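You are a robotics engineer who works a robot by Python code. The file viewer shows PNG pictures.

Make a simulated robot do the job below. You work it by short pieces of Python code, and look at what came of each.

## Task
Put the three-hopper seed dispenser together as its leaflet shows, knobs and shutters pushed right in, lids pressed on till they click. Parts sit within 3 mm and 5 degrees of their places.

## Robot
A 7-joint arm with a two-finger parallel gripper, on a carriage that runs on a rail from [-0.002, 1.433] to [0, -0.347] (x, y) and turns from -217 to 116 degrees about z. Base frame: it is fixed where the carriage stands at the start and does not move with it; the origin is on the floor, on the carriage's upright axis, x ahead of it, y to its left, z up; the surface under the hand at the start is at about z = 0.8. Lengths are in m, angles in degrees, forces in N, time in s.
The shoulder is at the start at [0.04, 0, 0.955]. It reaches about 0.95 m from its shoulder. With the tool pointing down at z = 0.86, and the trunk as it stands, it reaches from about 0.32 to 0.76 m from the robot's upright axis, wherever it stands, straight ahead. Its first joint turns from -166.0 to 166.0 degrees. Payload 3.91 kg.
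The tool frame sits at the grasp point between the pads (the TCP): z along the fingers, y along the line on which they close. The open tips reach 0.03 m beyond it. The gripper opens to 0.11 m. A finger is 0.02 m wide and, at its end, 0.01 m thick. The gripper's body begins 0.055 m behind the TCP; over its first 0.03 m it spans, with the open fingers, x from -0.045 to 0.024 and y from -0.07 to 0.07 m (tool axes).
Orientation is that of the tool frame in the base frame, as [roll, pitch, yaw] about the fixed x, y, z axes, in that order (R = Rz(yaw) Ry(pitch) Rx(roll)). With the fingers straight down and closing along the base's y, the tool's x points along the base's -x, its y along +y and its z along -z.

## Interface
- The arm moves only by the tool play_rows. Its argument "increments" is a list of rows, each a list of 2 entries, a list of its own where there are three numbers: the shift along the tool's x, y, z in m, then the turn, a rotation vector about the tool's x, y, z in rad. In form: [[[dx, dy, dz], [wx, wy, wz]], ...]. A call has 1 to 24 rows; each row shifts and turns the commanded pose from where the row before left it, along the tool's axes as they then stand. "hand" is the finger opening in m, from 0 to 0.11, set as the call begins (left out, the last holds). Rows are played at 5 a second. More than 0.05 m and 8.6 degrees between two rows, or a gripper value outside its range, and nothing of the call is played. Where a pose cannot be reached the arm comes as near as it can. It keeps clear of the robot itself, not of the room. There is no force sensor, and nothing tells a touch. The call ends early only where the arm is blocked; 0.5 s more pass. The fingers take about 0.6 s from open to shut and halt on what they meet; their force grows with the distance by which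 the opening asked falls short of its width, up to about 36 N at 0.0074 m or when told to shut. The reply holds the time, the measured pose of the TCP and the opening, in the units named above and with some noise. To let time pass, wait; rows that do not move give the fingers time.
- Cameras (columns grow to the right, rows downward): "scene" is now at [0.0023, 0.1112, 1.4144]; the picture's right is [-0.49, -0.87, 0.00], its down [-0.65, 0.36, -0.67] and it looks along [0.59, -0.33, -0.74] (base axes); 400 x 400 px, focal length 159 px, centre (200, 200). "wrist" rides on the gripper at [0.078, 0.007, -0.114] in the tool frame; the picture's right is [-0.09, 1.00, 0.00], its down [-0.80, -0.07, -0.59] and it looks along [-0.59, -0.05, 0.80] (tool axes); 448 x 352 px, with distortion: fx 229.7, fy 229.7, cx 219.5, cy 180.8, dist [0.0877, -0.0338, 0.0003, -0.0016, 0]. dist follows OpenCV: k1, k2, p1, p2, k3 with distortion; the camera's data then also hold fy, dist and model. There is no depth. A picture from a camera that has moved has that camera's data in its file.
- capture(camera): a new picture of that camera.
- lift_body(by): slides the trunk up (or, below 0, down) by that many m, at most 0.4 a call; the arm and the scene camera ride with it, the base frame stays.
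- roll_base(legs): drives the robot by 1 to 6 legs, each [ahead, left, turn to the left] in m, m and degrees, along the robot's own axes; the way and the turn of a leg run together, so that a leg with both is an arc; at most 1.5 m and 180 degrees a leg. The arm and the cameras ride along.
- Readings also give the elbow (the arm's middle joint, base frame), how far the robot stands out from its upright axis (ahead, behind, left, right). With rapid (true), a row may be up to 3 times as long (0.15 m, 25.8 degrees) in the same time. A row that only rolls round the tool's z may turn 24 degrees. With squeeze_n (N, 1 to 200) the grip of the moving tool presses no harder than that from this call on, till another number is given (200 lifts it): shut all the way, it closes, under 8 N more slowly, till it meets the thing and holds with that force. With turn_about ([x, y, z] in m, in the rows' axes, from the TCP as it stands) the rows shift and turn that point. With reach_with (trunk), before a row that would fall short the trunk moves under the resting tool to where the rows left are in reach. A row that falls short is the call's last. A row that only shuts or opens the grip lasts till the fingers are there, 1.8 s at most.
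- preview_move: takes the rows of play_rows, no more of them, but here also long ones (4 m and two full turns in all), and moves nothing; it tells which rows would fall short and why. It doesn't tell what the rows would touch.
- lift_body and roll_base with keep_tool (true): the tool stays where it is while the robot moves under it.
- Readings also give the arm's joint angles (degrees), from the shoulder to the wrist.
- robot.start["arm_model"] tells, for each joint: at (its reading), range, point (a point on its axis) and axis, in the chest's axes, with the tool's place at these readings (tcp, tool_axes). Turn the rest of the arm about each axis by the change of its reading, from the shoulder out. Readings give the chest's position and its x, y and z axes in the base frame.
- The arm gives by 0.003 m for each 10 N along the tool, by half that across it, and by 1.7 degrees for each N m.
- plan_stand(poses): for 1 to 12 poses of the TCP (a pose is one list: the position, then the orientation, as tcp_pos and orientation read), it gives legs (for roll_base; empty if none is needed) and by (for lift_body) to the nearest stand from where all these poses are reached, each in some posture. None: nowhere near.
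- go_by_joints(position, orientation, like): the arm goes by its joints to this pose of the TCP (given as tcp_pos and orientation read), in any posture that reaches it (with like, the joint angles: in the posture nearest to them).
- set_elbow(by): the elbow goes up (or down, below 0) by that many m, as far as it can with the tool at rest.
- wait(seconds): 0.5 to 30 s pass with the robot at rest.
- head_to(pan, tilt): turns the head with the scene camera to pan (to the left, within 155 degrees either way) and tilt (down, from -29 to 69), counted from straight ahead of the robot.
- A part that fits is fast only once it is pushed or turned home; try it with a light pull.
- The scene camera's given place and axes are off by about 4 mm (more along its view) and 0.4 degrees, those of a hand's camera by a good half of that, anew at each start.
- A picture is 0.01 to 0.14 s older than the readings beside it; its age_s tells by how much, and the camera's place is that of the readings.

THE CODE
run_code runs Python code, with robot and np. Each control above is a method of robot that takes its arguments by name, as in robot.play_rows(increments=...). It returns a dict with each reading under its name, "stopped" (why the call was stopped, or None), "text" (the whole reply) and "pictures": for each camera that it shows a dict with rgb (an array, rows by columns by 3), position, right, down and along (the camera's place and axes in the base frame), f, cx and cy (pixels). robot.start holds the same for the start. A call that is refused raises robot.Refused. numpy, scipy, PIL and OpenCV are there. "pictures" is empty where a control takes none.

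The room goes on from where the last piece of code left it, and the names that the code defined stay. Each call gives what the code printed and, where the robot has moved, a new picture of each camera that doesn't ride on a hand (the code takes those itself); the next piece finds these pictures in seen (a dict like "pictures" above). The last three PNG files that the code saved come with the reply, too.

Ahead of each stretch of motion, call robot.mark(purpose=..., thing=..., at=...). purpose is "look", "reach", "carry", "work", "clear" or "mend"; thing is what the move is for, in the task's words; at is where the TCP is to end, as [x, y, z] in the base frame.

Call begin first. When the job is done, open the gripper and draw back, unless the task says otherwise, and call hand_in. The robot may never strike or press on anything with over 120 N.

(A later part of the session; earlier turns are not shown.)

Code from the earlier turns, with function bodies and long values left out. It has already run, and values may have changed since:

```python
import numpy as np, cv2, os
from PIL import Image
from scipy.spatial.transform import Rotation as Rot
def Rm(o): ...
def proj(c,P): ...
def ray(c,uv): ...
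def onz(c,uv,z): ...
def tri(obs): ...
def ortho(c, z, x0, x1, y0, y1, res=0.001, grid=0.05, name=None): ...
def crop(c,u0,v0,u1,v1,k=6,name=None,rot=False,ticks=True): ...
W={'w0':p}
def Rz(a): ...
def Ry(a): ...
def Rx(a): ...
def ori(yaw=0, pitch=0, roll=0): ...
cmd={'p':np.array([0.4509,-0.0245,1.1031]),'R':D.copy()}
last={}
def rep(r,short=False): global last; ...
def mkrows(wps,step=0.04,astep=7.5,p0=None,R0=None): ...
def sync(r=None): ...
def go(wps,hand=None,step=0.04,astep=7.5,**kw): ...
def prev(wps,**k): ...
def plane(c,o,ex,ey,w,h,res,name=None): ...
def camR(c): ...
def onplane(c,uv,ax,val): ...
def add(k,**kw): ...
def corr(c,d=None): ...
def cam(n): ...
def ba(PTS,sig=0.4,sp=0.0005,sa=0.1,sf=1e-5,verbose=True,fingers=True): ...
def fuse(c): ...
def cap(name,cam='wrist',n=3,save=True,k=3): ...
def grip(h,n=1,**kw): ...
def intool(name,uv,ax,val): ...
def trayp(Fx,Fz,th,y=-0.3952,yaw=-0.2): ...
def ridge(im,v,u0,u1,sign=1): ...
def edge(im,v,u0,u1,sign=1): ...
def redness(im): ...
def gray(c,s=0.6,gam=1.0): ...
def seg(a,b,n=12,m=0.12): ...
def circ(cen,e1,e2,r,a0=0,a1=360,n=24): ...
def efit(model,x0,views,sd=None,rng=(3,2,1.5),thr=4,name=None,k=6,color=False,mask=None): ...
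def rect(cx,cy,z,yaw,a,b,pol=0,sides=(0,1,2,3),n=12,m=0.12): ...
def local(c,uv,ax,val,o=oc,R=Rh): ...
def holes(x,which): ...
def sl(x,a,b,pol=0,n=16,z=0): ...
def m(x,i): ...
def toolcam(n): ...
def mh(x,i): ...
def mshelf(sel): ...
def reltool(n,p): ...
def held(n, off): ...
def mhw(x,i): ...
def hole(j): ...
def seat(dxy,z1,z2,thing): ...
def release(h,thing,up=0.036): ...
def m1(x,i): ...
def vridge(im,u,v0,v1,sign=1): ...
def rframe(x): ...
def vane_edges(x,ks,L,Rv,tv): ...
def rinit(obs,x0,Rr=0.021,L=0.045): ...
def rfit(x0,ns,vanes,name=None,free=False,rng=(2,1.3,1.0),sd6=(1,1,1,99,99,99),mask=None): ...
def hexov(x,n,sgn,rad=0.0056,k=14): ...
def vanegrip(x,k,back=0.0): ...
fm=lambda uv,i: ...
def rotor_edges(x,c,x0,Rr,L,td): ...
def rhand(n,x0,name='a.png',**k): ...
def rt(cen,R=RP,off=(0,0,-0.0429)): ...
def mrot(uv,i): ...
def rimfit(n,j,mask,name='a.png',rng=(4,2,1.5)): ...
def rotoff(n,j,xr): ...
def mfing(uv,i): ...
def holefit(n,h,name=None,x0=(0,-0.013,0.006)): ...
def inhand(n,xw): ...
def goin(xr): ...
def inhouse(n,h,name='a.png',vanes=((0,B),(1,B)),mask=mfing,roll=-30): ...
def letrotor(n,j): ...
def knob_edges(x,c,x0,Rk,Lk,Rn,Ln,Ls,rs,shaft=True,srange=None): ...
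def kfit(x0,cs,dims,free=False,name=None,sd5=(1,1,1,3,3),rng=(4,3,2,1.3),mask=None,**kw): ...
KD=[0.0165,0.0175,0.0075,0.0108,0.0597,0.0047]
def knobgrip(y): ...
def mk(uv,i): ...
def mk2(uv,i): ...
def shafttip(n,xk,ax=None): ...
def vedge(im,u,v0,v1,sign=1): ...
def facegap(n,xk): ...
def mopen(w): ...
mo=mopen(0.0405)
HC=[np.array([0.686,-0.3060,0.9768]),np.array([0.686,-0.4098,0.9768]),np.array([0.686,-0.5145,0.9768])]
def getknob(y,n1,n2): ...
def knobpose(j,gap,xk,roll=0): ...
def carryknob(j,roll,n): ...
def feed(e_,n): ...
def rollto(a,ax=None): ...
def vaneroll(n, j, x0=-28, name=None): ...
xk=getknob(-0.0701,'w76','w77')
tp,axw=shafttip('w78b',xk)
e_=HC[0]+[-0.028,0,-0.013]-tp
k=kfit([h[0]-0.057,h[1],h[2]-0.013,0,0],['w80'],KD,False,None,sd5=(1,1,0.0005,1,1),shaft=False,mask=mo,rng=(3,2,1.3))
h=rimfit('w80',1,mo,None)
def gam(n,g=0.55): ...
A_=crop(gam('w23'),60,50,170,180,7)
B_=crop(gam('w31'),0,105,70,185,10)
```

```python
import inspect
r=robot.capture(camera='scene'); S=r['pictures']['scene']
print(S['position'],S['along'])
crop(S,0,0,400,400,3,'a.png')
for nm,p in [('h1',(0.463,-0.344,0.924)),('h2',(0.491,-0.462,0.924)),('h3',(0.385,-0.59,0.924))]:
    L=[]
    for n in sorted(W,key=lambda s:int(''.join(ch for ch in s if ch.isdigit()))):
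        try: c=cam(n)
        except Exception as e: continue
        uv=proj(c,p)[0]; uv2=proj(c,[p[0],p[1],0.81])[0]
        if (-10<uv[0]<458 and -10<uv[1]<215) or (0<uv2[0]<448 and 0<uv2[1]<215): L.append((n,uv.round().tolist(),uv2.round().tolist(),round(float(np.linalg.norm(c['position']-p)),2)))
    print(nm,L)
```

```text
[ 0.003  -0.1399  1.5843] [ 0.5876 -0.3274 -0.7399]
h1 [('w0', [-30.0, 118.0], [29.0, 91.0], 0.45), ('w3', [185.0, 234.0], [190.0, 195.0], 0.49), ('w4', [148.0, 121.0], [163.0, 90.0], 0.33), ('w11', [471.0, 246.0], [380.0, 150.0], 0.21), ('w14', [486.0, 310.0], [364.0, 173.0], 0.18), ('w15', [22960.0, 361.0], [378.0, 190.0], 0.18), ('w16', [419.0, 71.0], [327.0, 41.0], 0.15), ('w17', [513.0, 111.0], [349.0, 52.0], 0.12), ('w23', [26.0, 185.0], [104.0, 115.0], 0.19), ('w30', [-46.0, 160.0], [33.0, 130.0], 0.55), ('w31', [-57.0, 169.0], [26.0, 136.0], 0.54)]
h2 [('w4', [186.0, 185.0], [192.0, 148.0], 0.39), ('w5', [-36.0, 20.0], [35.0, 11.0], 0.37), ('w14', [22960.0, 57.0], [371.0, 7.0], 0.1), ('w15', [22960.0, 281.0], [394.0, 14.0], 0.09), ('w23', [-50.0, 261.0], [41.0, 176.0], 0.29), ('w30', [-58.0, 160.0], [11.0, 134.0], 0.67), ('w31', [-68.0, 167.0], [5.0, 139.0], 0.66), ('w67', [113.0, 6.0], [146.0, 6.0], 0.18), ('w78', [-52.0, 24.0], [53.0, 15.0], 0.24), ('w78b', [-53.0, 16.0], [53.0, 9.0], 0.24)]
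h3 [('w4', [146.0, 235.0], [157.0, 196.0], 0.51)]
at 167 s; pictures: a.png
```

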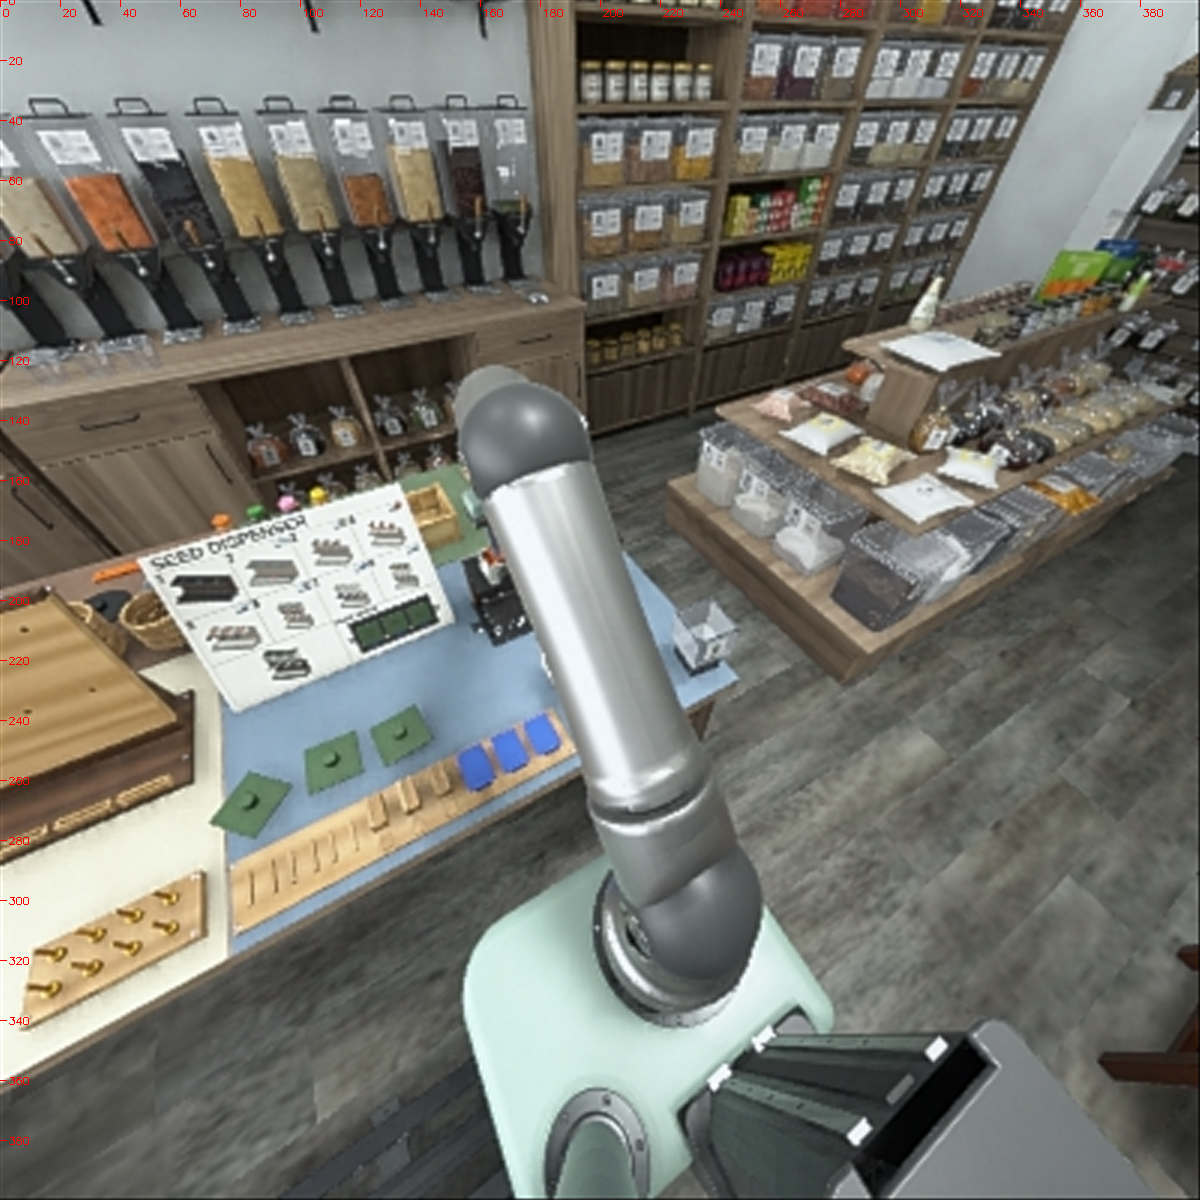

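View /workdir/runs/start0/w2.png

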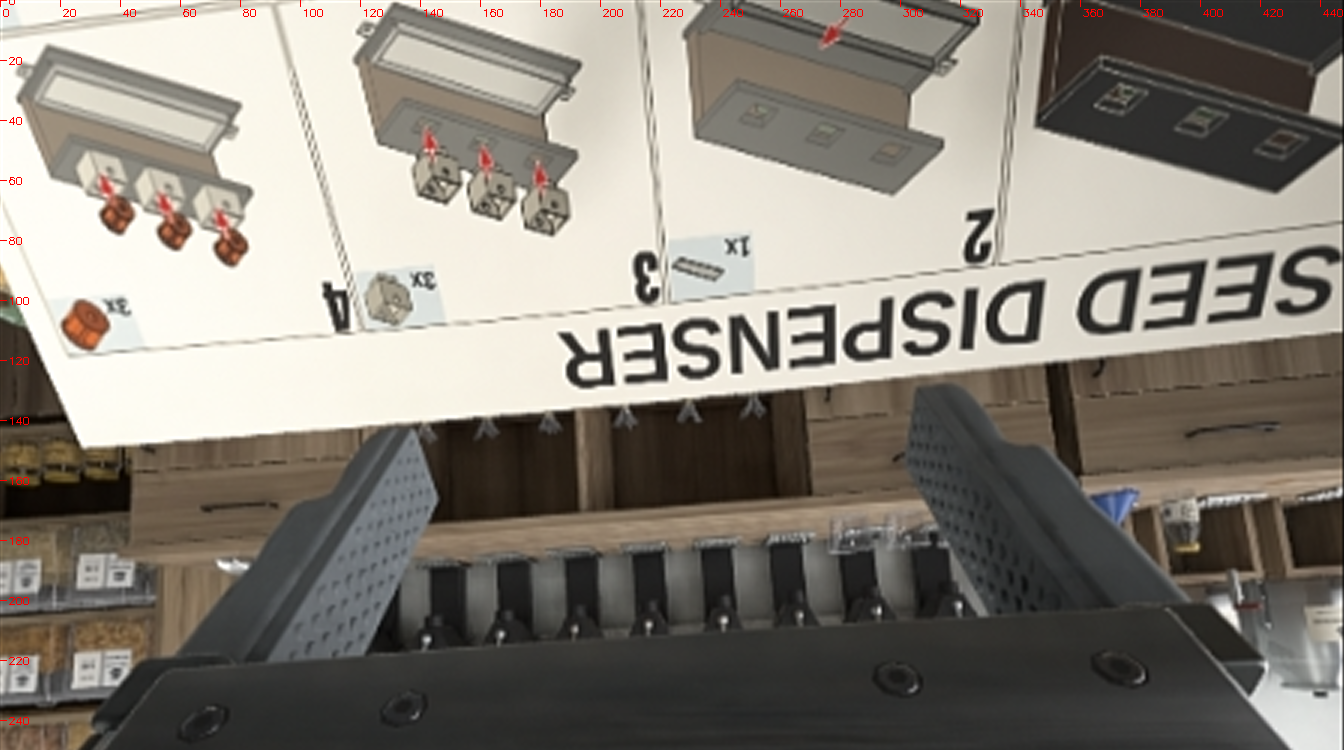

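View /workdir/runs/start0/w16.png

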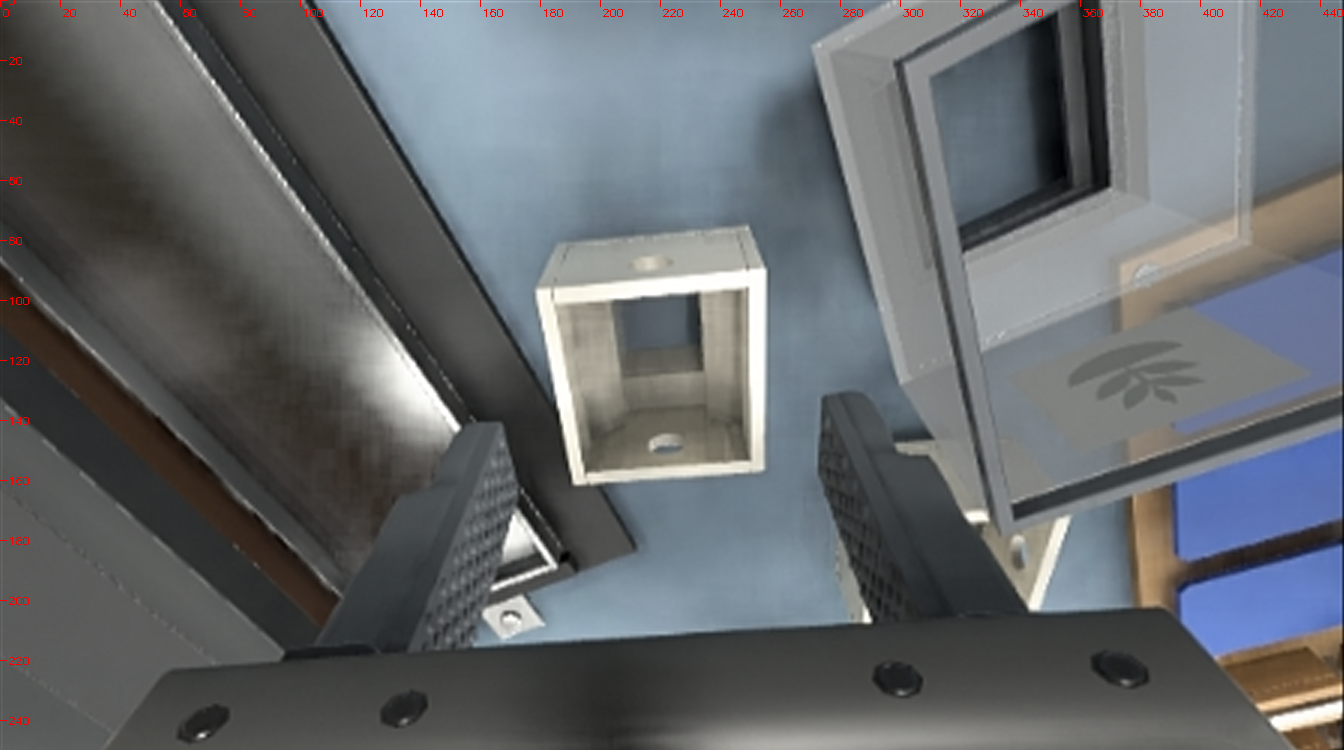

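View /workdir/runs/start0/w3.png

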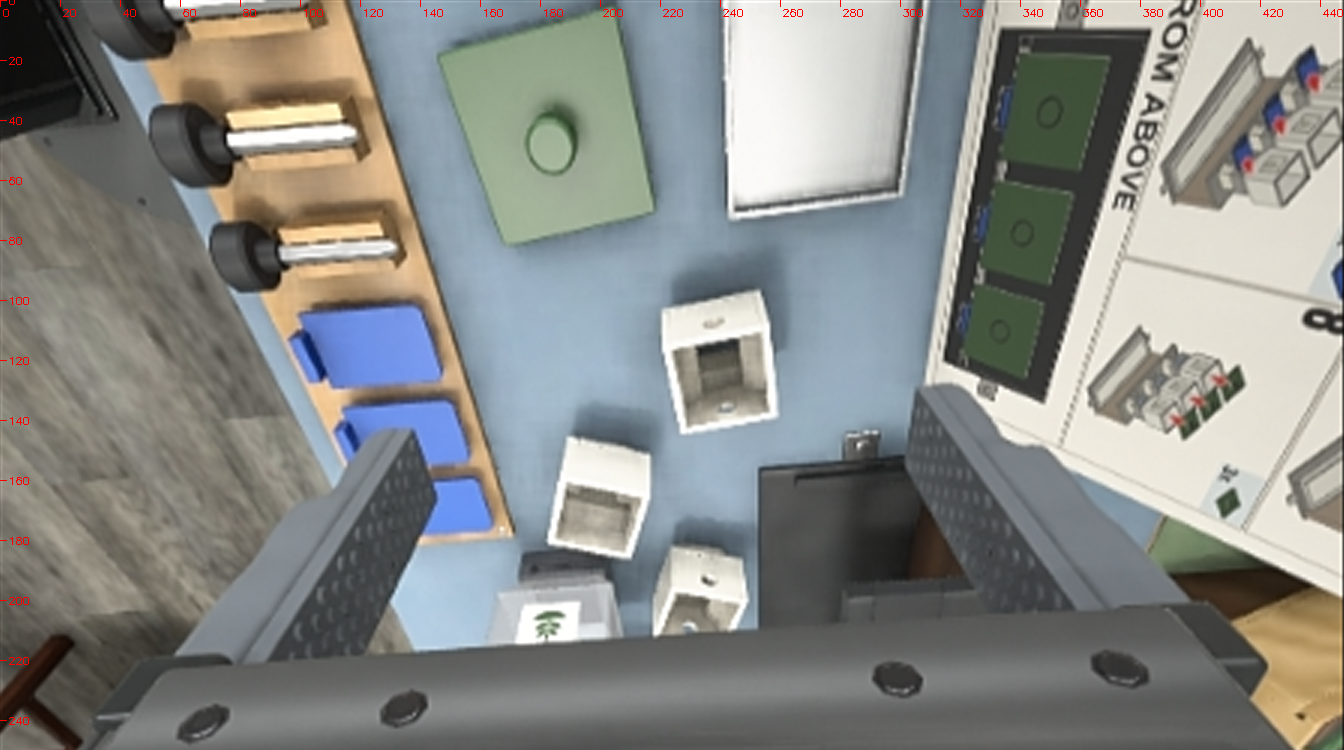

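```python
def g2(n,g=0.6):
    c=dict(cam(n)); c['rgb']=gam(n,g); return c
a=crop(g2('w23',0.55),70,50,170,160,10,'a.png')
b=crop(g2('w30',0.6),0,100,70,180,12,'b.png')
c_=crop(g2('w31',0.6),0,105,70,185,12,'c.png')
for n in ['w23','w30','w31','w4','w16','w3']: print(n,cam(n)['position'].round(3))
```

```text
w23 [ 0.433 -0.2    1.038]
w30 [0.304 0.181 0.984]
w31 [0.301 0.172 0.968]
w4 [ 0.569 -0.211  1.21 ]
w16 [ 0.533 -0.403  1.04 ]
w3 [0.57 0.04 1.21]
at 167 s; pictures: a.png, b.png, c.png
```

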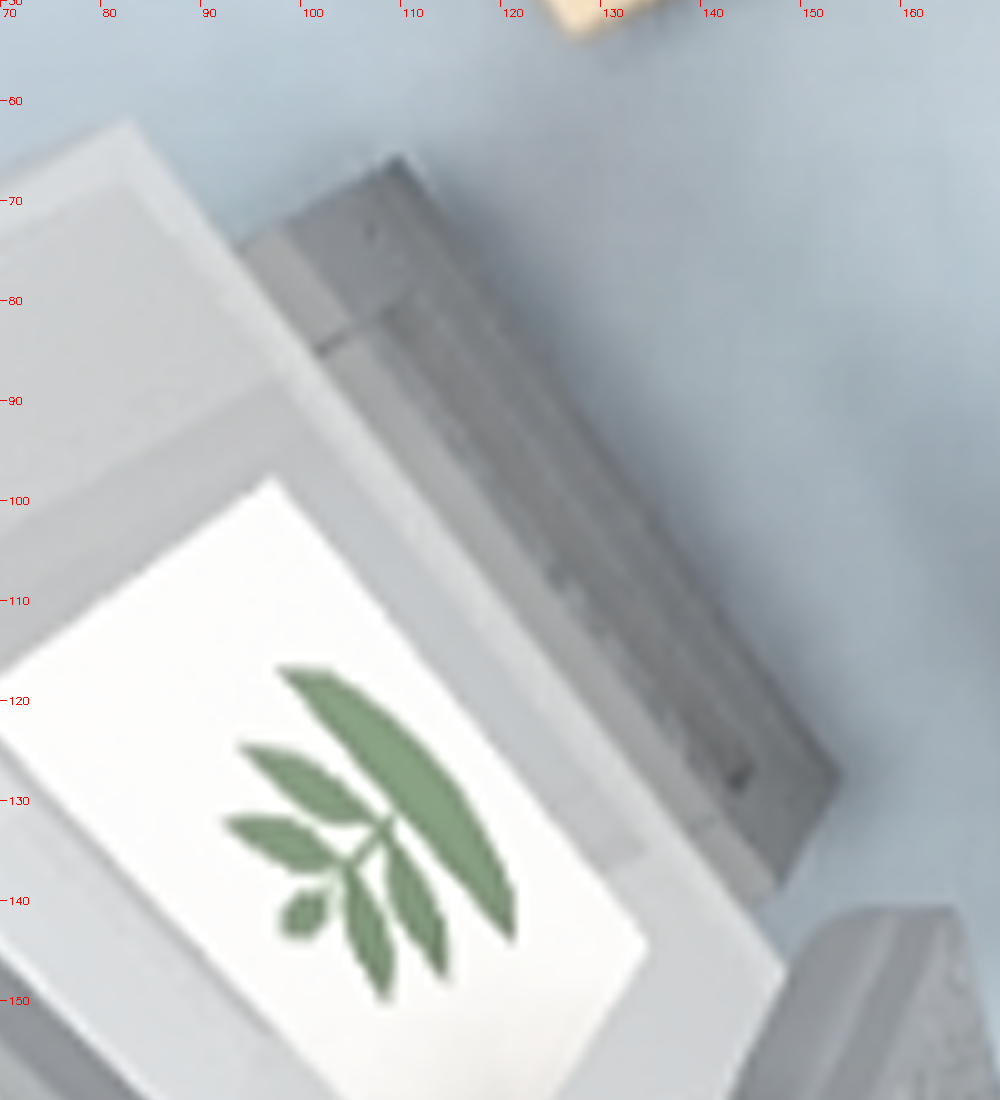

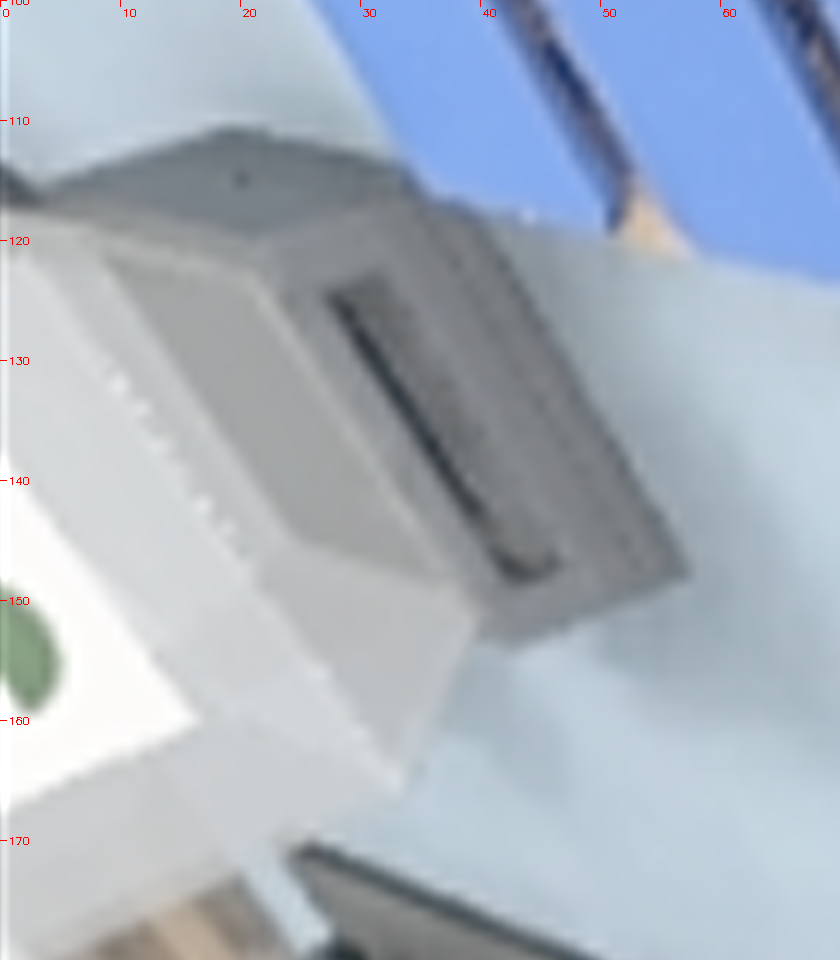

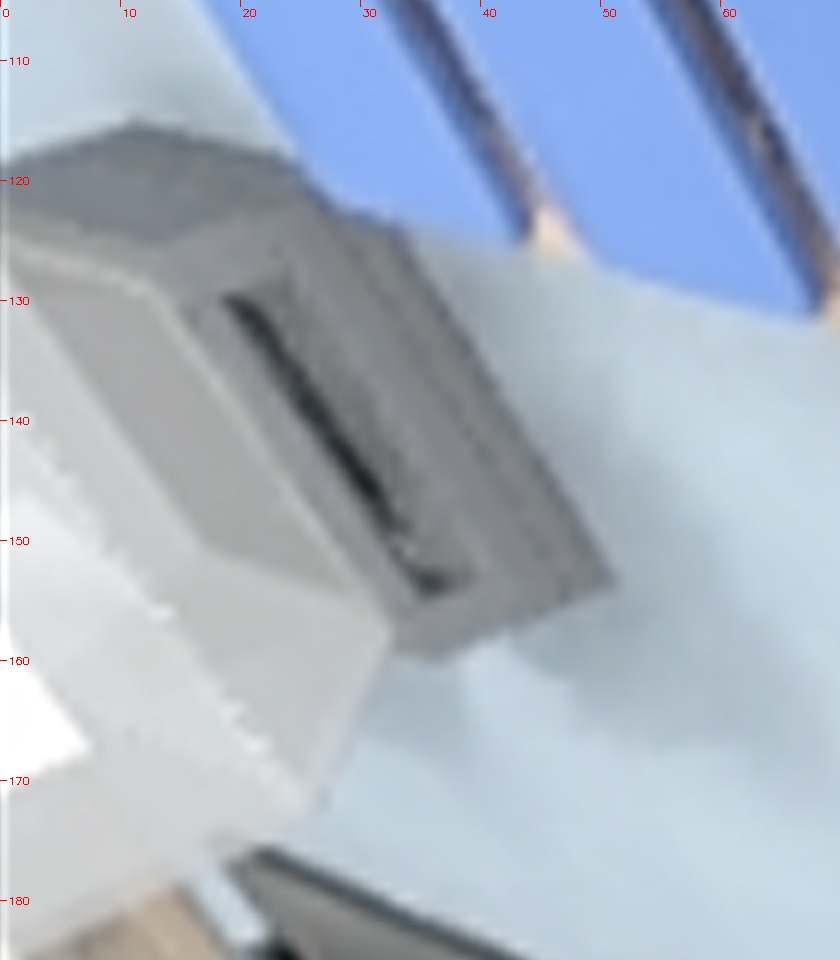

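```python
print(tri([(cam('w4'),(102.5,91.5)),(cam('w23'),(8,89.5))]))
print(tri([(cam('w4'),(172.5,85)),(cam('w16'),(333.5,178))]))
print(tri([(cam('w4'),(186.5,146.5)),(cam('w16'),(297.5,20.5))]))
print('wall bottom', tri([(cam('w4'),(120.5,73)),(cam('w23'),(83,61.7))]), tri([(cam('w4'),(179.5,68)),(cam('w23'),(148.7,147)),(cam('w16'),(299.5,128))]))
print('collar bottom', onz(cam('w23'),[(110,65.3),(154.3,127.5)],0.80), onz(cam('w30'),[(57.5,147.7),(39.5,117.5)],0.80))
print(tri([(cam('w23'),(154.3,127.5)),(cam('w30'),(57.5,147.7)),(cam('w31'),(51.3,153.3))]))
crop(g2('w4',0.8),90,55,230,220,7,'a.png')
crop(g2('w16',0.7),260,0,448,190,6,'b.png')
```

```text
(array([ 0.42095359, -0.30274865,  0.92419758]), [0.3159438692996175, 1.1756502857460127])
(array([ 0.50595609, -0.30113039,  0.92645587]), [0.19694912811900017, 0.4439951140349901])
(array([ 0.50721071, -0.3859991 ,  0.92688813]), [0.4576855987648147, 1.9420959926527215])
wall bottom (array([ 0.42203678, -0.30117054,  0.85641998]), [0.5617158838525262, 1.3522727285663747]) (array([ 0.50276975, -0.30229772,  0.85058597]), [1.5830037738557798, 6.055192351171432, 5.099918135525368])
collar bottom [[ 0.43127381 -0.31176476  0.8       ]
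 [ 0.49787288 -0.31132052  0.8       ]] [[ 0.49909699 -0.31509757  0.8       ]
 [ 0.4383977  -0.31447681  0.8       ]]
(array([ 0.49693834, -0.31064983,  0.80175271]), [0.48088937370255314, 0.23505671787935858, 0.5244261561915105])
at 167 s; pictures: a.png, b.png
```

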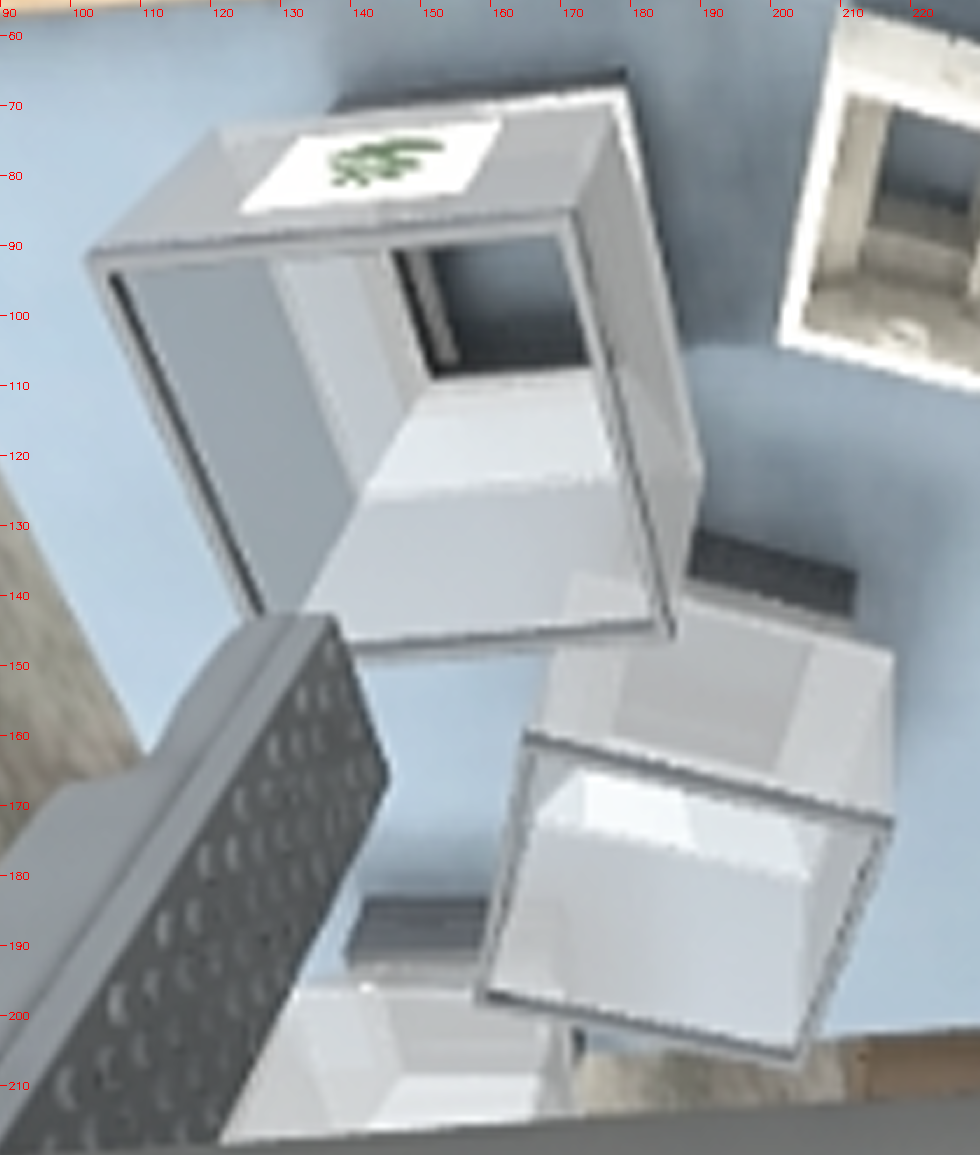

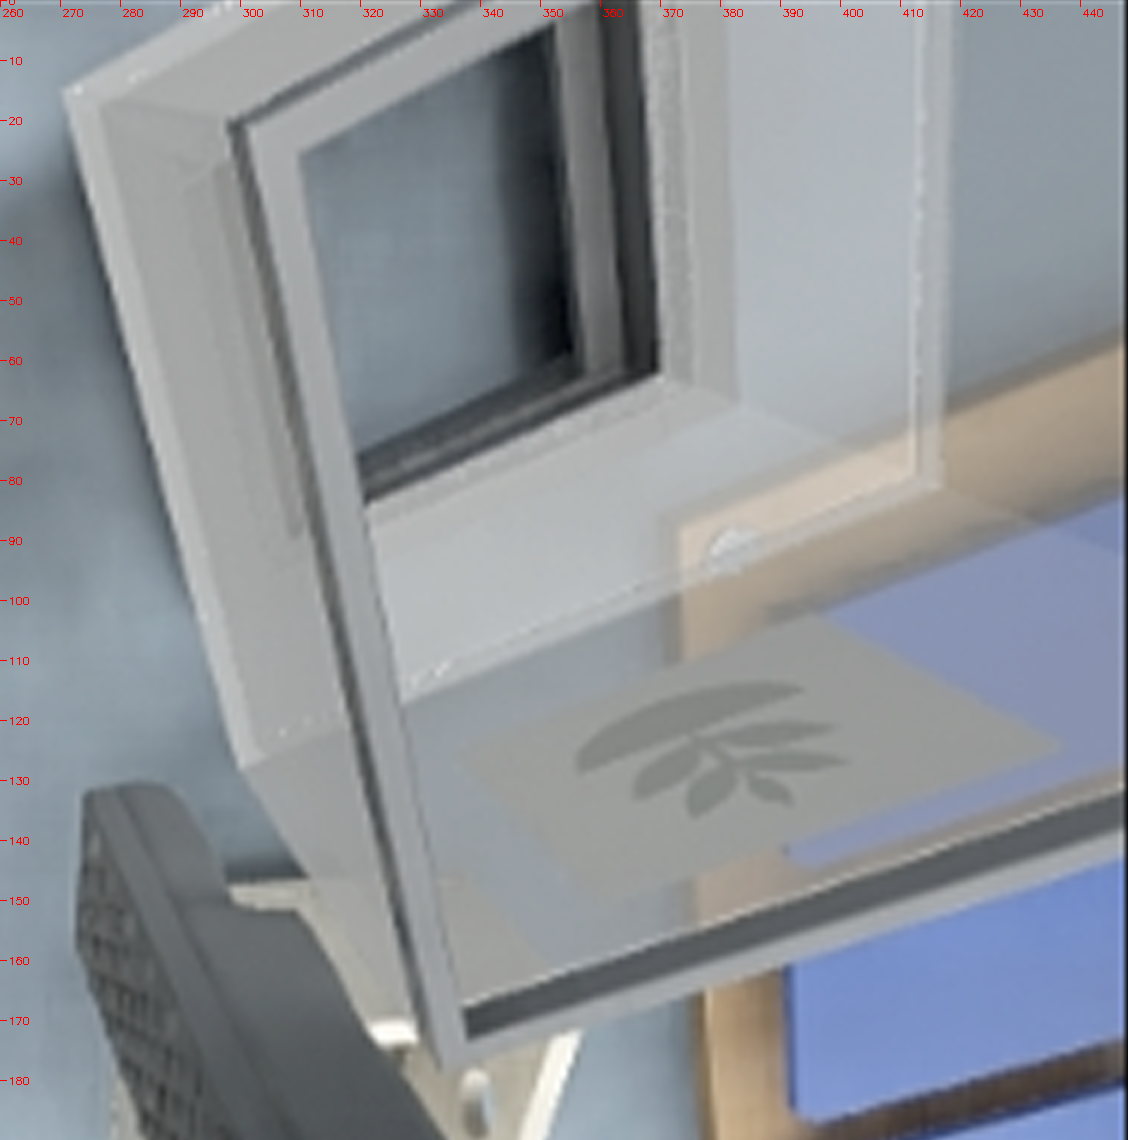

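```python
def facev(c,org,e1,e2,a0,a1,b0,b1,res=0.0001,tick=0.005):
    A,B=np.meshgrid(np.arange(a0,a1,res),np.arange(b1,b0,-res))
    P=np.array(org)+A.ravel()[:,None]*np.array(e1)+B.ravel()[:,None]*np.array(e2)
    uv=proj(c,P).reshape(*A.shape,2).astype(np.float32)
    im=np.ascontiguousarray(cv2.remap(c['rgb'],uv[...,0],uv[...,1],cv2.INTER_CUBIC))
    for a in np.arange(np.ceil(a0/tick)*tick,a1,tick):
        u=int(round((a-a0)/res)); cv2.line(im,(u,0),(u,8),(255,0,0),1); cv2.putText(im,'%d'%round(a*1000),(u+2,18),0,0.35,(255,0,0),1)
    for b in np.arange(np.ceil(b0/tick)*tick,b1,tick):
        v=int(round((b1-b)/res)); cv2.line(im,(0,v),(8,v),(255,0,0),1); cv2.putText(im,'%d'%round(b*1000),(10,v+4),0,0.35,(255,0,0),1)
        cv2.line(im,(im.shape[1]-8,v),(im.shape[1],v),(255,0,0),1)
    return im
def stretch(n,lo,hi):
    c=dict(cam(n)); c['rgb']=np.clip((W[n]['rgb'].astype(float)-lo)/(hi-lo)*255,0,255).astype(np.uint8); return c
ims=[facev(stretch(n,20,150),[0.4645,-0.3112,0.8],[-1,0,0],[0,0,1],-0.05,0.05,-0.005,0.04) for n in ['w23','w30','w31']]
Image.fromarray(np.concatenate(ims,0)).save('a.png')
```

```text
at 167 s; pictures: a.png
```

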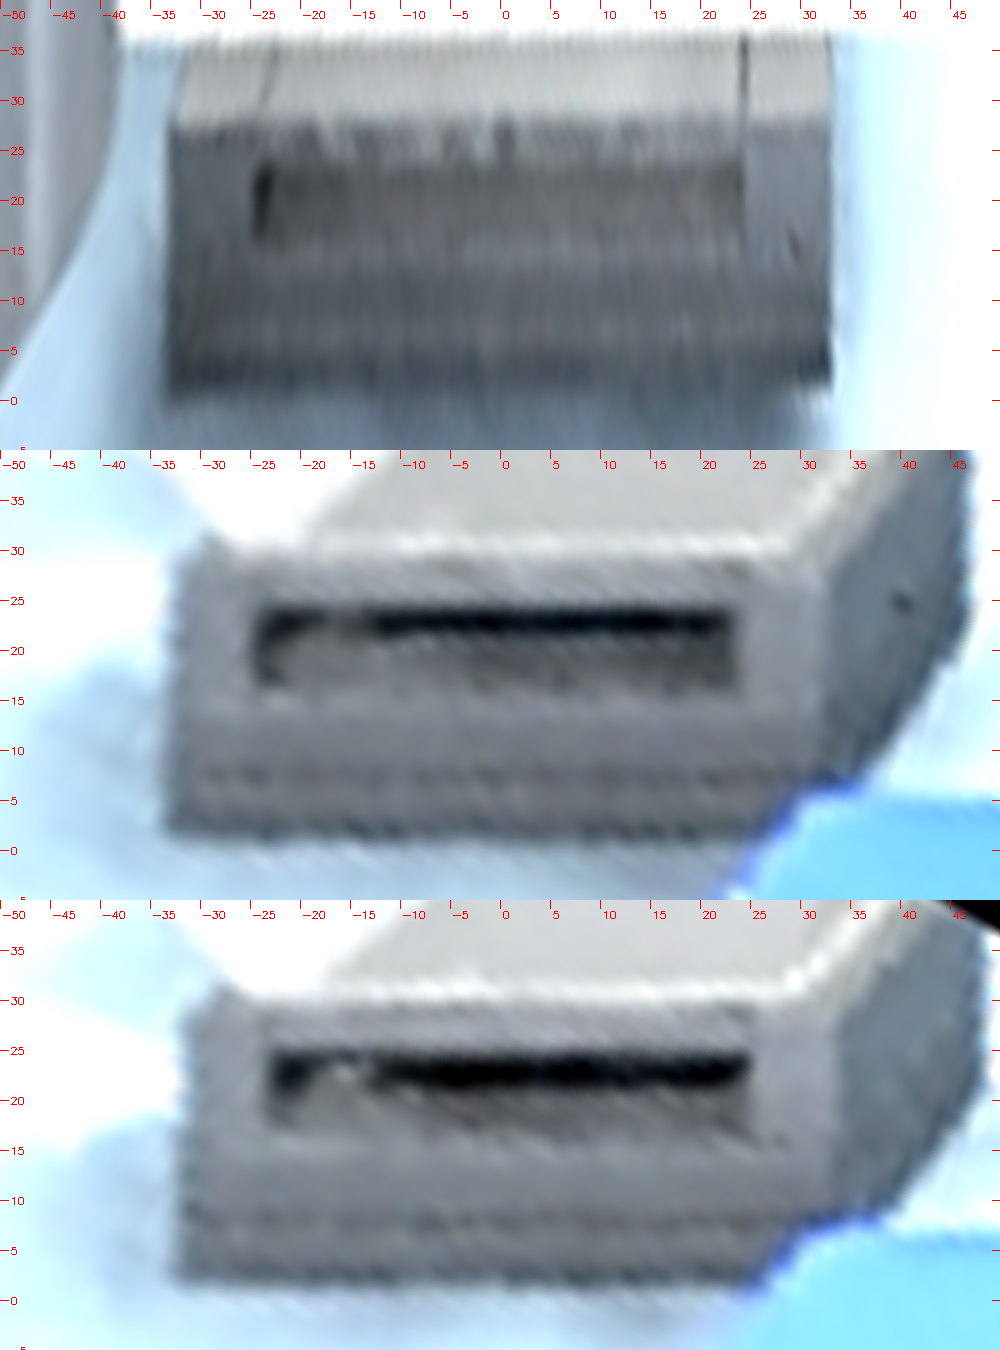

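```python
def pose(p,R): return [float(v) for v in p]+[float(v) for v in Rot.from_matrix(R).as_euler('xyz',degrees=True)]
print(robot.plan_stand(poses=[pose((0.686,-0.5145,1.14),ori(0)),pose((0.686,-0.306,1.14),ori(0)),pose((0.464,-0.344,0.934),ori(-89)),pose((0.385,-0.59,0.934),ori(0))])['text'])
print(robot.plan_stand(poses=[pose((0.686,-0.41,1.14),ori(0)),pose((0.686,-0.306,1.14),ori(0))])['text'])
print(robot.start['arm_model'])
print(last['text'])
```

```text
legs: [[0.0006, -0.1006, 0.0]]
by: 0.0
legs: [[0.0005, -0.0723, 0.0]]
by: 0.0
{'at': [-2.69, 1.85, -6.35, 98.33, 0.21, 79.84, -3.7], 'range': [[-164.0, 164.0], [-84.0, 118.0], [-147.0, 147.0], [2.0, 147.0], [-164.0, 164.0], [-115.0, 115.0], [-172.0, 172.0]], 'point': [[0.04, 0.0, -0.16], [0.04, 0.0, 0.0], [0.0437, 0.0002, 0.1139], [0.09, -0.0018, 0.3786], [0.2098, -0.0094, 0.3954], [0.4502, -0.025, 0.3522], [0.4502, -0.025, 0.2822]], 'axis': [[0.0, 0.0, -1.0], [-0.047, 0.9989, 0.0], [0.0323, 0.0015, 0.9995], [0.0638, 0.998, -0.0036], [0.9822, -0.0634, -0.1766], [0.0645, 0.9979, 0.0001], [-0.0002, 0.0001, -1.0]], 'slides': [False, False, False, False, False, False, False], 'tcp': [0.4502, -0.025, 0.1472], 'tool_axes': [[-1.0, -0.0001, 0.0002], [-0.0001, 1.0, 0.0001], [-0.0002, 0.0001, -1.0]]}
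clock: 167.1
tcp_pos: [0.6382, -0.3225, 1.0454]
orientation: [180.0, -0.1, -179.7]
opening: 0.0402
joint angles: [-1.0, 39.9, -12.0, 80.1, 8.8, 60.9, -13.0]
elbow: [0.3127, -0.2552, 1.3933]
joints allow a turn about the tool's z of: [210.0, -200.0]
trunk travel left (down, up): [-0.57, 0.02]
robot x, y, heading: [0.0012, -0.2496, -0.0]
stands out: [0.688, 0.209, 1.895, 0.306]
chest position: [0.0007, -0.2521, 1.1246]
chest axes: [[1.0, -0.0015, -0.0004], [0.0015, 1.0, -0.0001], [0.0004, 0.0001, 1.0]]
head pan, tilt: [-29.0, 47.7]
at 167 s; pictures: scene
```

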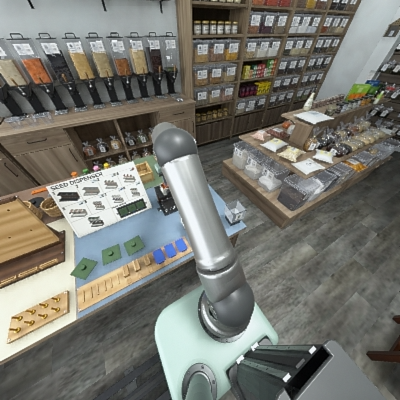

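```python
robot.mark(purpose='reach',thing='hopper',at=[0.464,-0.3444,0.934])
b0=np.array(last['robot x, y, heading'])
r=robot.roll_base(legs=[[0,-0.094,0]])
b1=np.array(r['robot x, y, heading']); print(b0,b1)
cmd['p']=cmd['p']+[b1[0]-b0[0],b1[1]-b0[1],0]
rep(r)
cap('w81')
r=go([((0.464,-0.3444,0.985),ori(-89))],hand=0.11,astep=8.4)
cap('w82')
```

```text
[ 0.0012 -0.2496 -0.    ] [-3.000e-04 -3.428e-01 -2.000e-01]
t=168.6 tcp [ 0.6388 -0.4149  1.0445] err mm [ 4.5  2.2 -0.8] err deg [-0.   0.1  0.2] open 0.0402 stop None
   joints [-1.0, 39.9, -12.0, 80.1, 8.8, 61.0, -12.9] base [-0.0003, -0.3428, -0.2] chest z 1.1238
t=171.1 tcp [ 0.4681 -0.3427  0.9859] err mm [4.1 1.7 0.9] err deg [0.1 0.  0.1] open 0.1096 stop None
   joints [-27.2, 26.6, -32.0, 120.7, 22.5, 38.6, 69.0] base [-0.0002, -0.3432, -0.2] chest z 1.1238
at 171 s; pictures: scene, w81.png, w82.png
```

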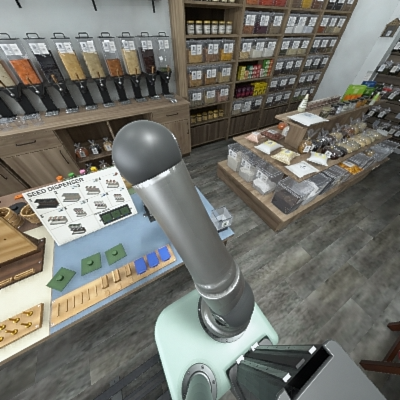

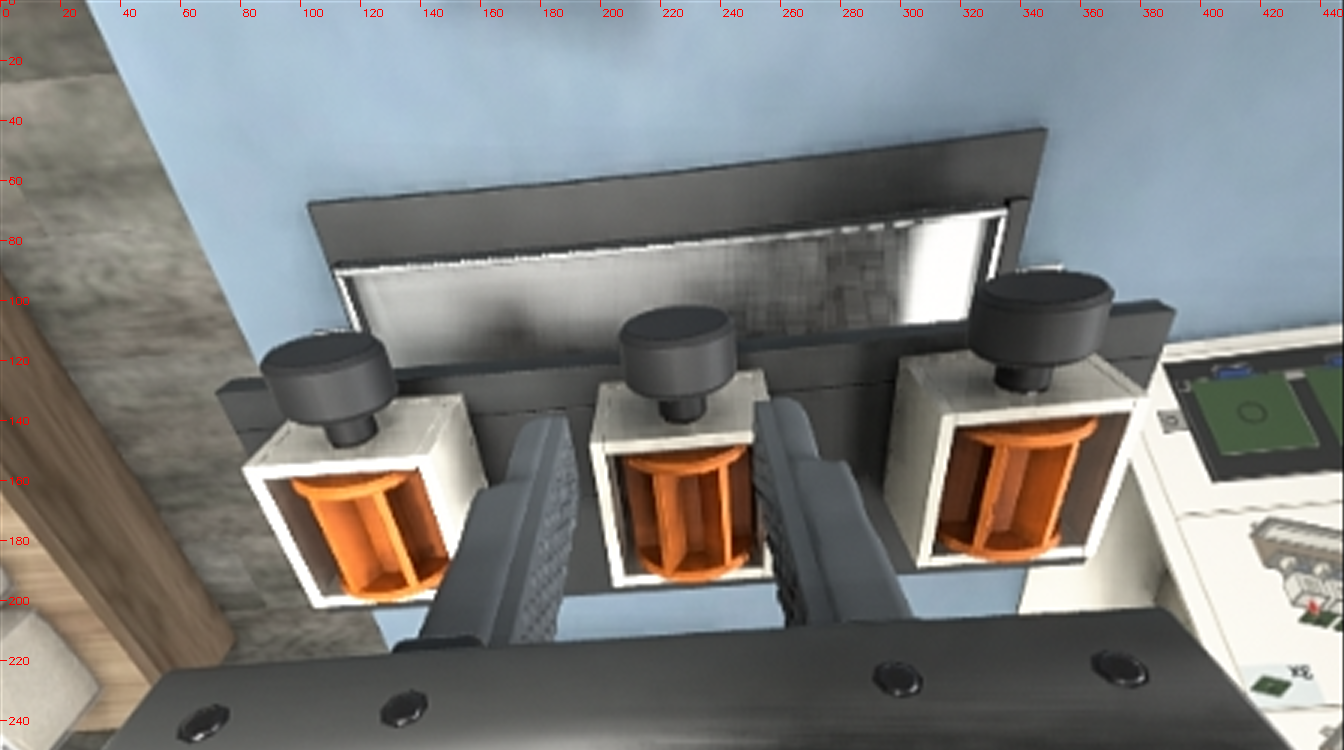

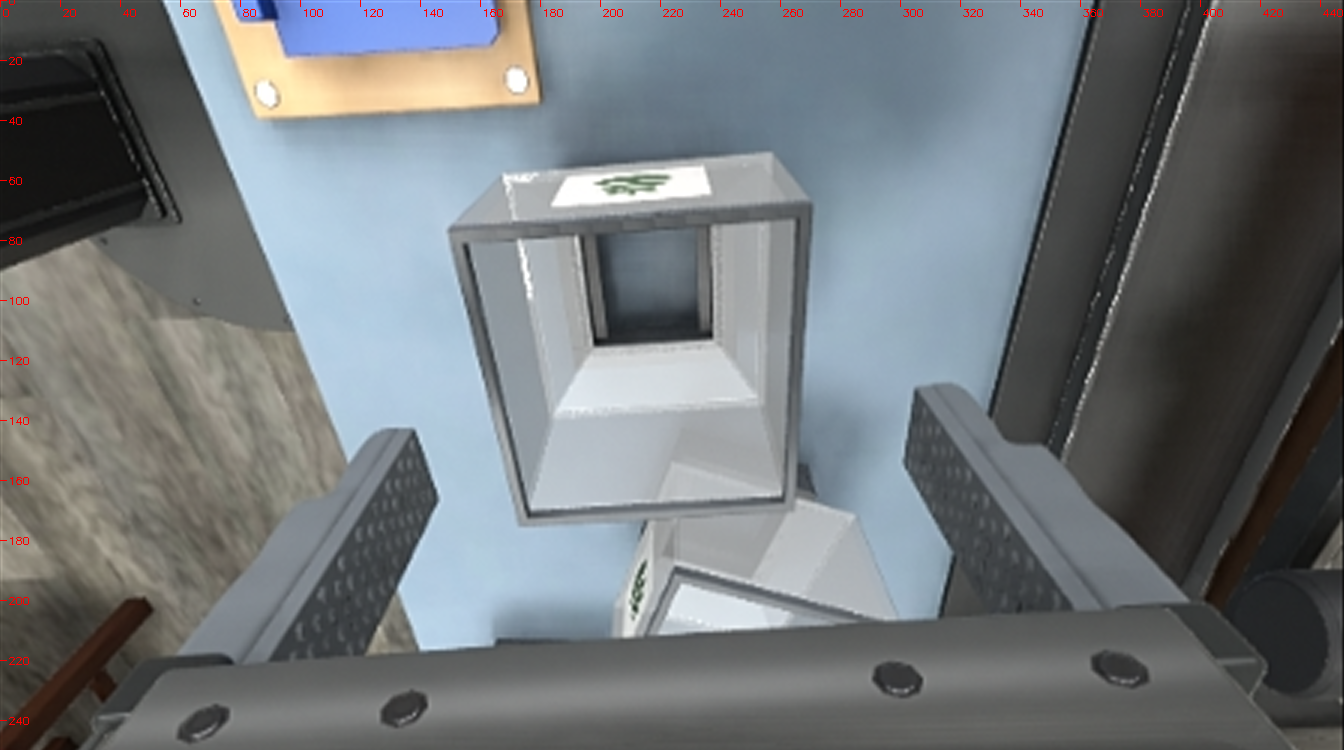

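```python
for j in range(3): rimfit('w81',j,mopen(0.040),name=None)
def hopm(x,i):
    cx,cy,z,yaw,a=x[:5]
    return rect(cx,cy,z,yaw,a,a,0,sides=(0,1,3),n=20,m=0.06)+rect(cx,cy,z-0.070,yaw,a,a,0,sides=(2,),n=20,m=0.06)
print(onz(cam('w82'),[(149.3,76),(270.5,67),(264,170.5),(173.3,175)],0.926))
print(onz(cam('w82'),[(167.5,58),(257.5,50.5)],0.856))
crop(g2('w82',0.8),140,40,280,185,8,'a.png')
```

```text
fit [0.686, -0.3075, 0.9768, 0.254] n 157 med px 0.1
fit [0.6858, -0.4101, 0.9772, 0.027] n 110 med px 0.1
fit [0.6858, -0.5146, 0.9771, -0.2252] n 131 med px 0.27
[[ 0.42117469 -0.30001717  0.926     ]
 [ 0.50518815 -0.3002214   0.926     ]
 [ 0.50482762 -0.3855759   0.926     ]
 [ 0.42095148 -0.38467518  0.926     ]]
[[ 0.42133664 -0.30015284  0.856     ]
 [ 0.50510615 -0.30000815  0.856     ]]
at 171 s; pictures: a.png
```

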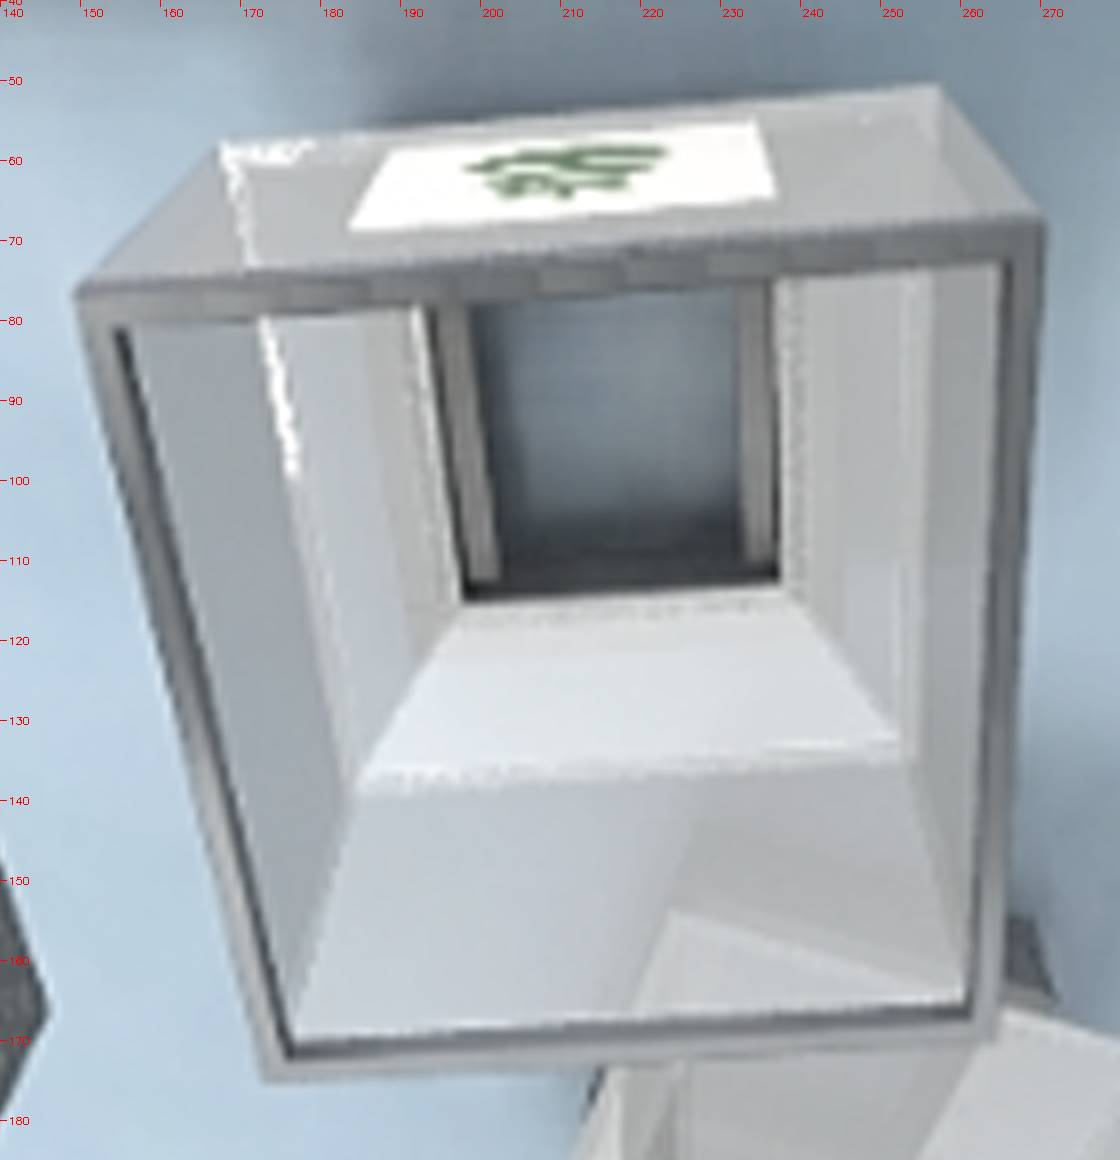

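```python
HD=dict(a=0.084,H=0.125,zw=0.055,t=0.044,zt=0.027)
def hoplines(a,H,zw,t,zt,front=True):
    h=a/2; L=[]
    L+=rect(0,0,H,0,a,a,0,n=20,m=0.06)
    if front:
        L+=[(*seg((-h,h,zw),(-h,-h,zw),20,0.06),0)]
        L+=[(*seg((-h,s*h,zw),(-h,s*h,H),8,0.15),0) for s in(1,-1)]
    L+=[(*seg((t/2,-t/2,zt),(t/2,t/2,zt),16,0.1),0)]
    L+=[(*seg((-t*0.1,s*t/2,zt),(t/2,s*t/2,zt),12,0.08),0) for s in(1,-1)]
    return L
def xf(L,p,R): return [(l[0]@R.T+p,l[1]@R.T,l[2]) for l in L]
def m(x,i): return xf(hoplines(*x[4:9]),np.array(x[:3]),Rz(x[3]))
x=efit(m,[0.463,-0.3427,0.801,-90,0.084,0.125,0.055,0.044,0.027],[cam('w82')],sd=[1,1,0.0005,9,0.0005,0.001,0.002,0.01,0.002],rng=(3,1.5,1.2),color=True,name='a.png',k=8)
print(W['w82']['tf'], reltool('w82',[x[0],x[1],0.926]))
```

```text
fit [0.4629, -0.342, 0.8009, -90.1249, 0.0839, 0.1228, 0.0544, 0.0485, 0.0285] n 122 med px 0.1
[ 0.4683021  -0.34248754  0.98587272] [-0.0005345  -0.00532744 -0.05987534]
at 171 s; pictures: a.png
```

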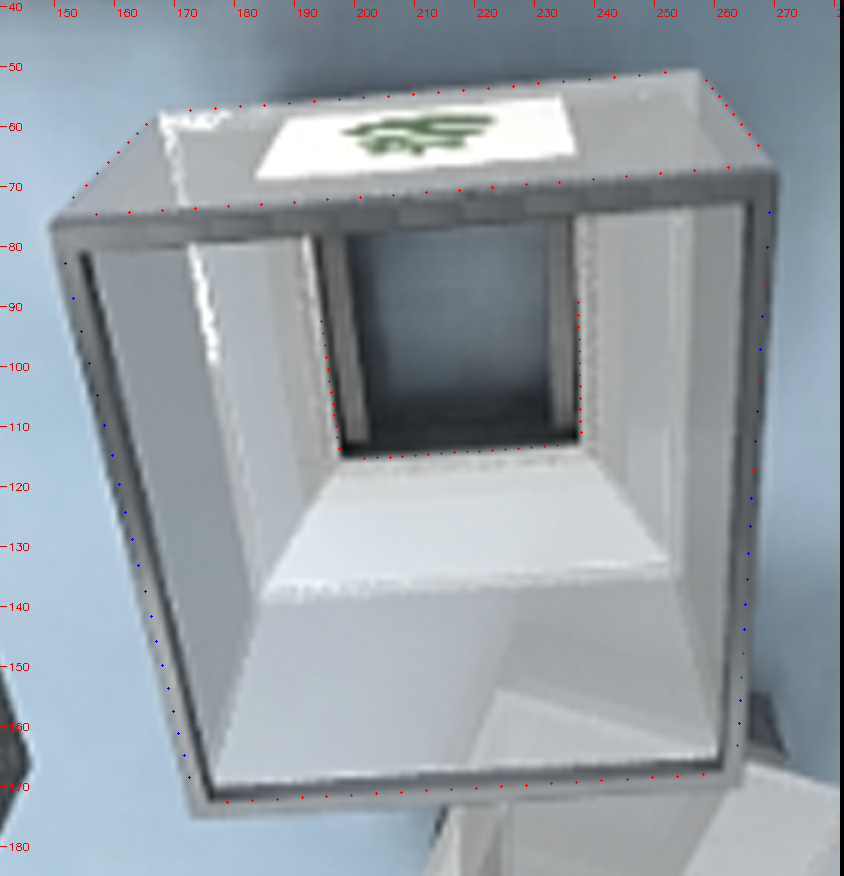

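```python
cmd['p']=cmd['p']+[0.004,0.0018,0]   # drop the standing offset between command and reading
tgt=np.array([0.463,-0.3427,0.934])
r=go([((tgt[0],tgt[1],0.965),ori(-90.1)),(tgt,None)],step=0.025)
cap('w83',save=False)
r=grip(0.0)
cap('w84')
```

```text
t=172.1 tcp [ 0.4636 -0.342   0.9331] err mm [ 0.6  0.7 -0.9] err deg [ 0.   0.1 -0. ] open 0.1096 stop None
   joints [-23.2, 32.2, -27.2, 122.5, 28.1, 31.4, 65.1] base [-0.0002, -0.3433, -0.2] chest z 1.1238
t=173.0 tcp [ 0.4637 -0.3435  0.9332] err mm [ 0.7 -0.8 -0.8] err deg [0.  0.2 0. ] open 0.0839 stop None
at 173 s; pictures: scene, w84.png
```

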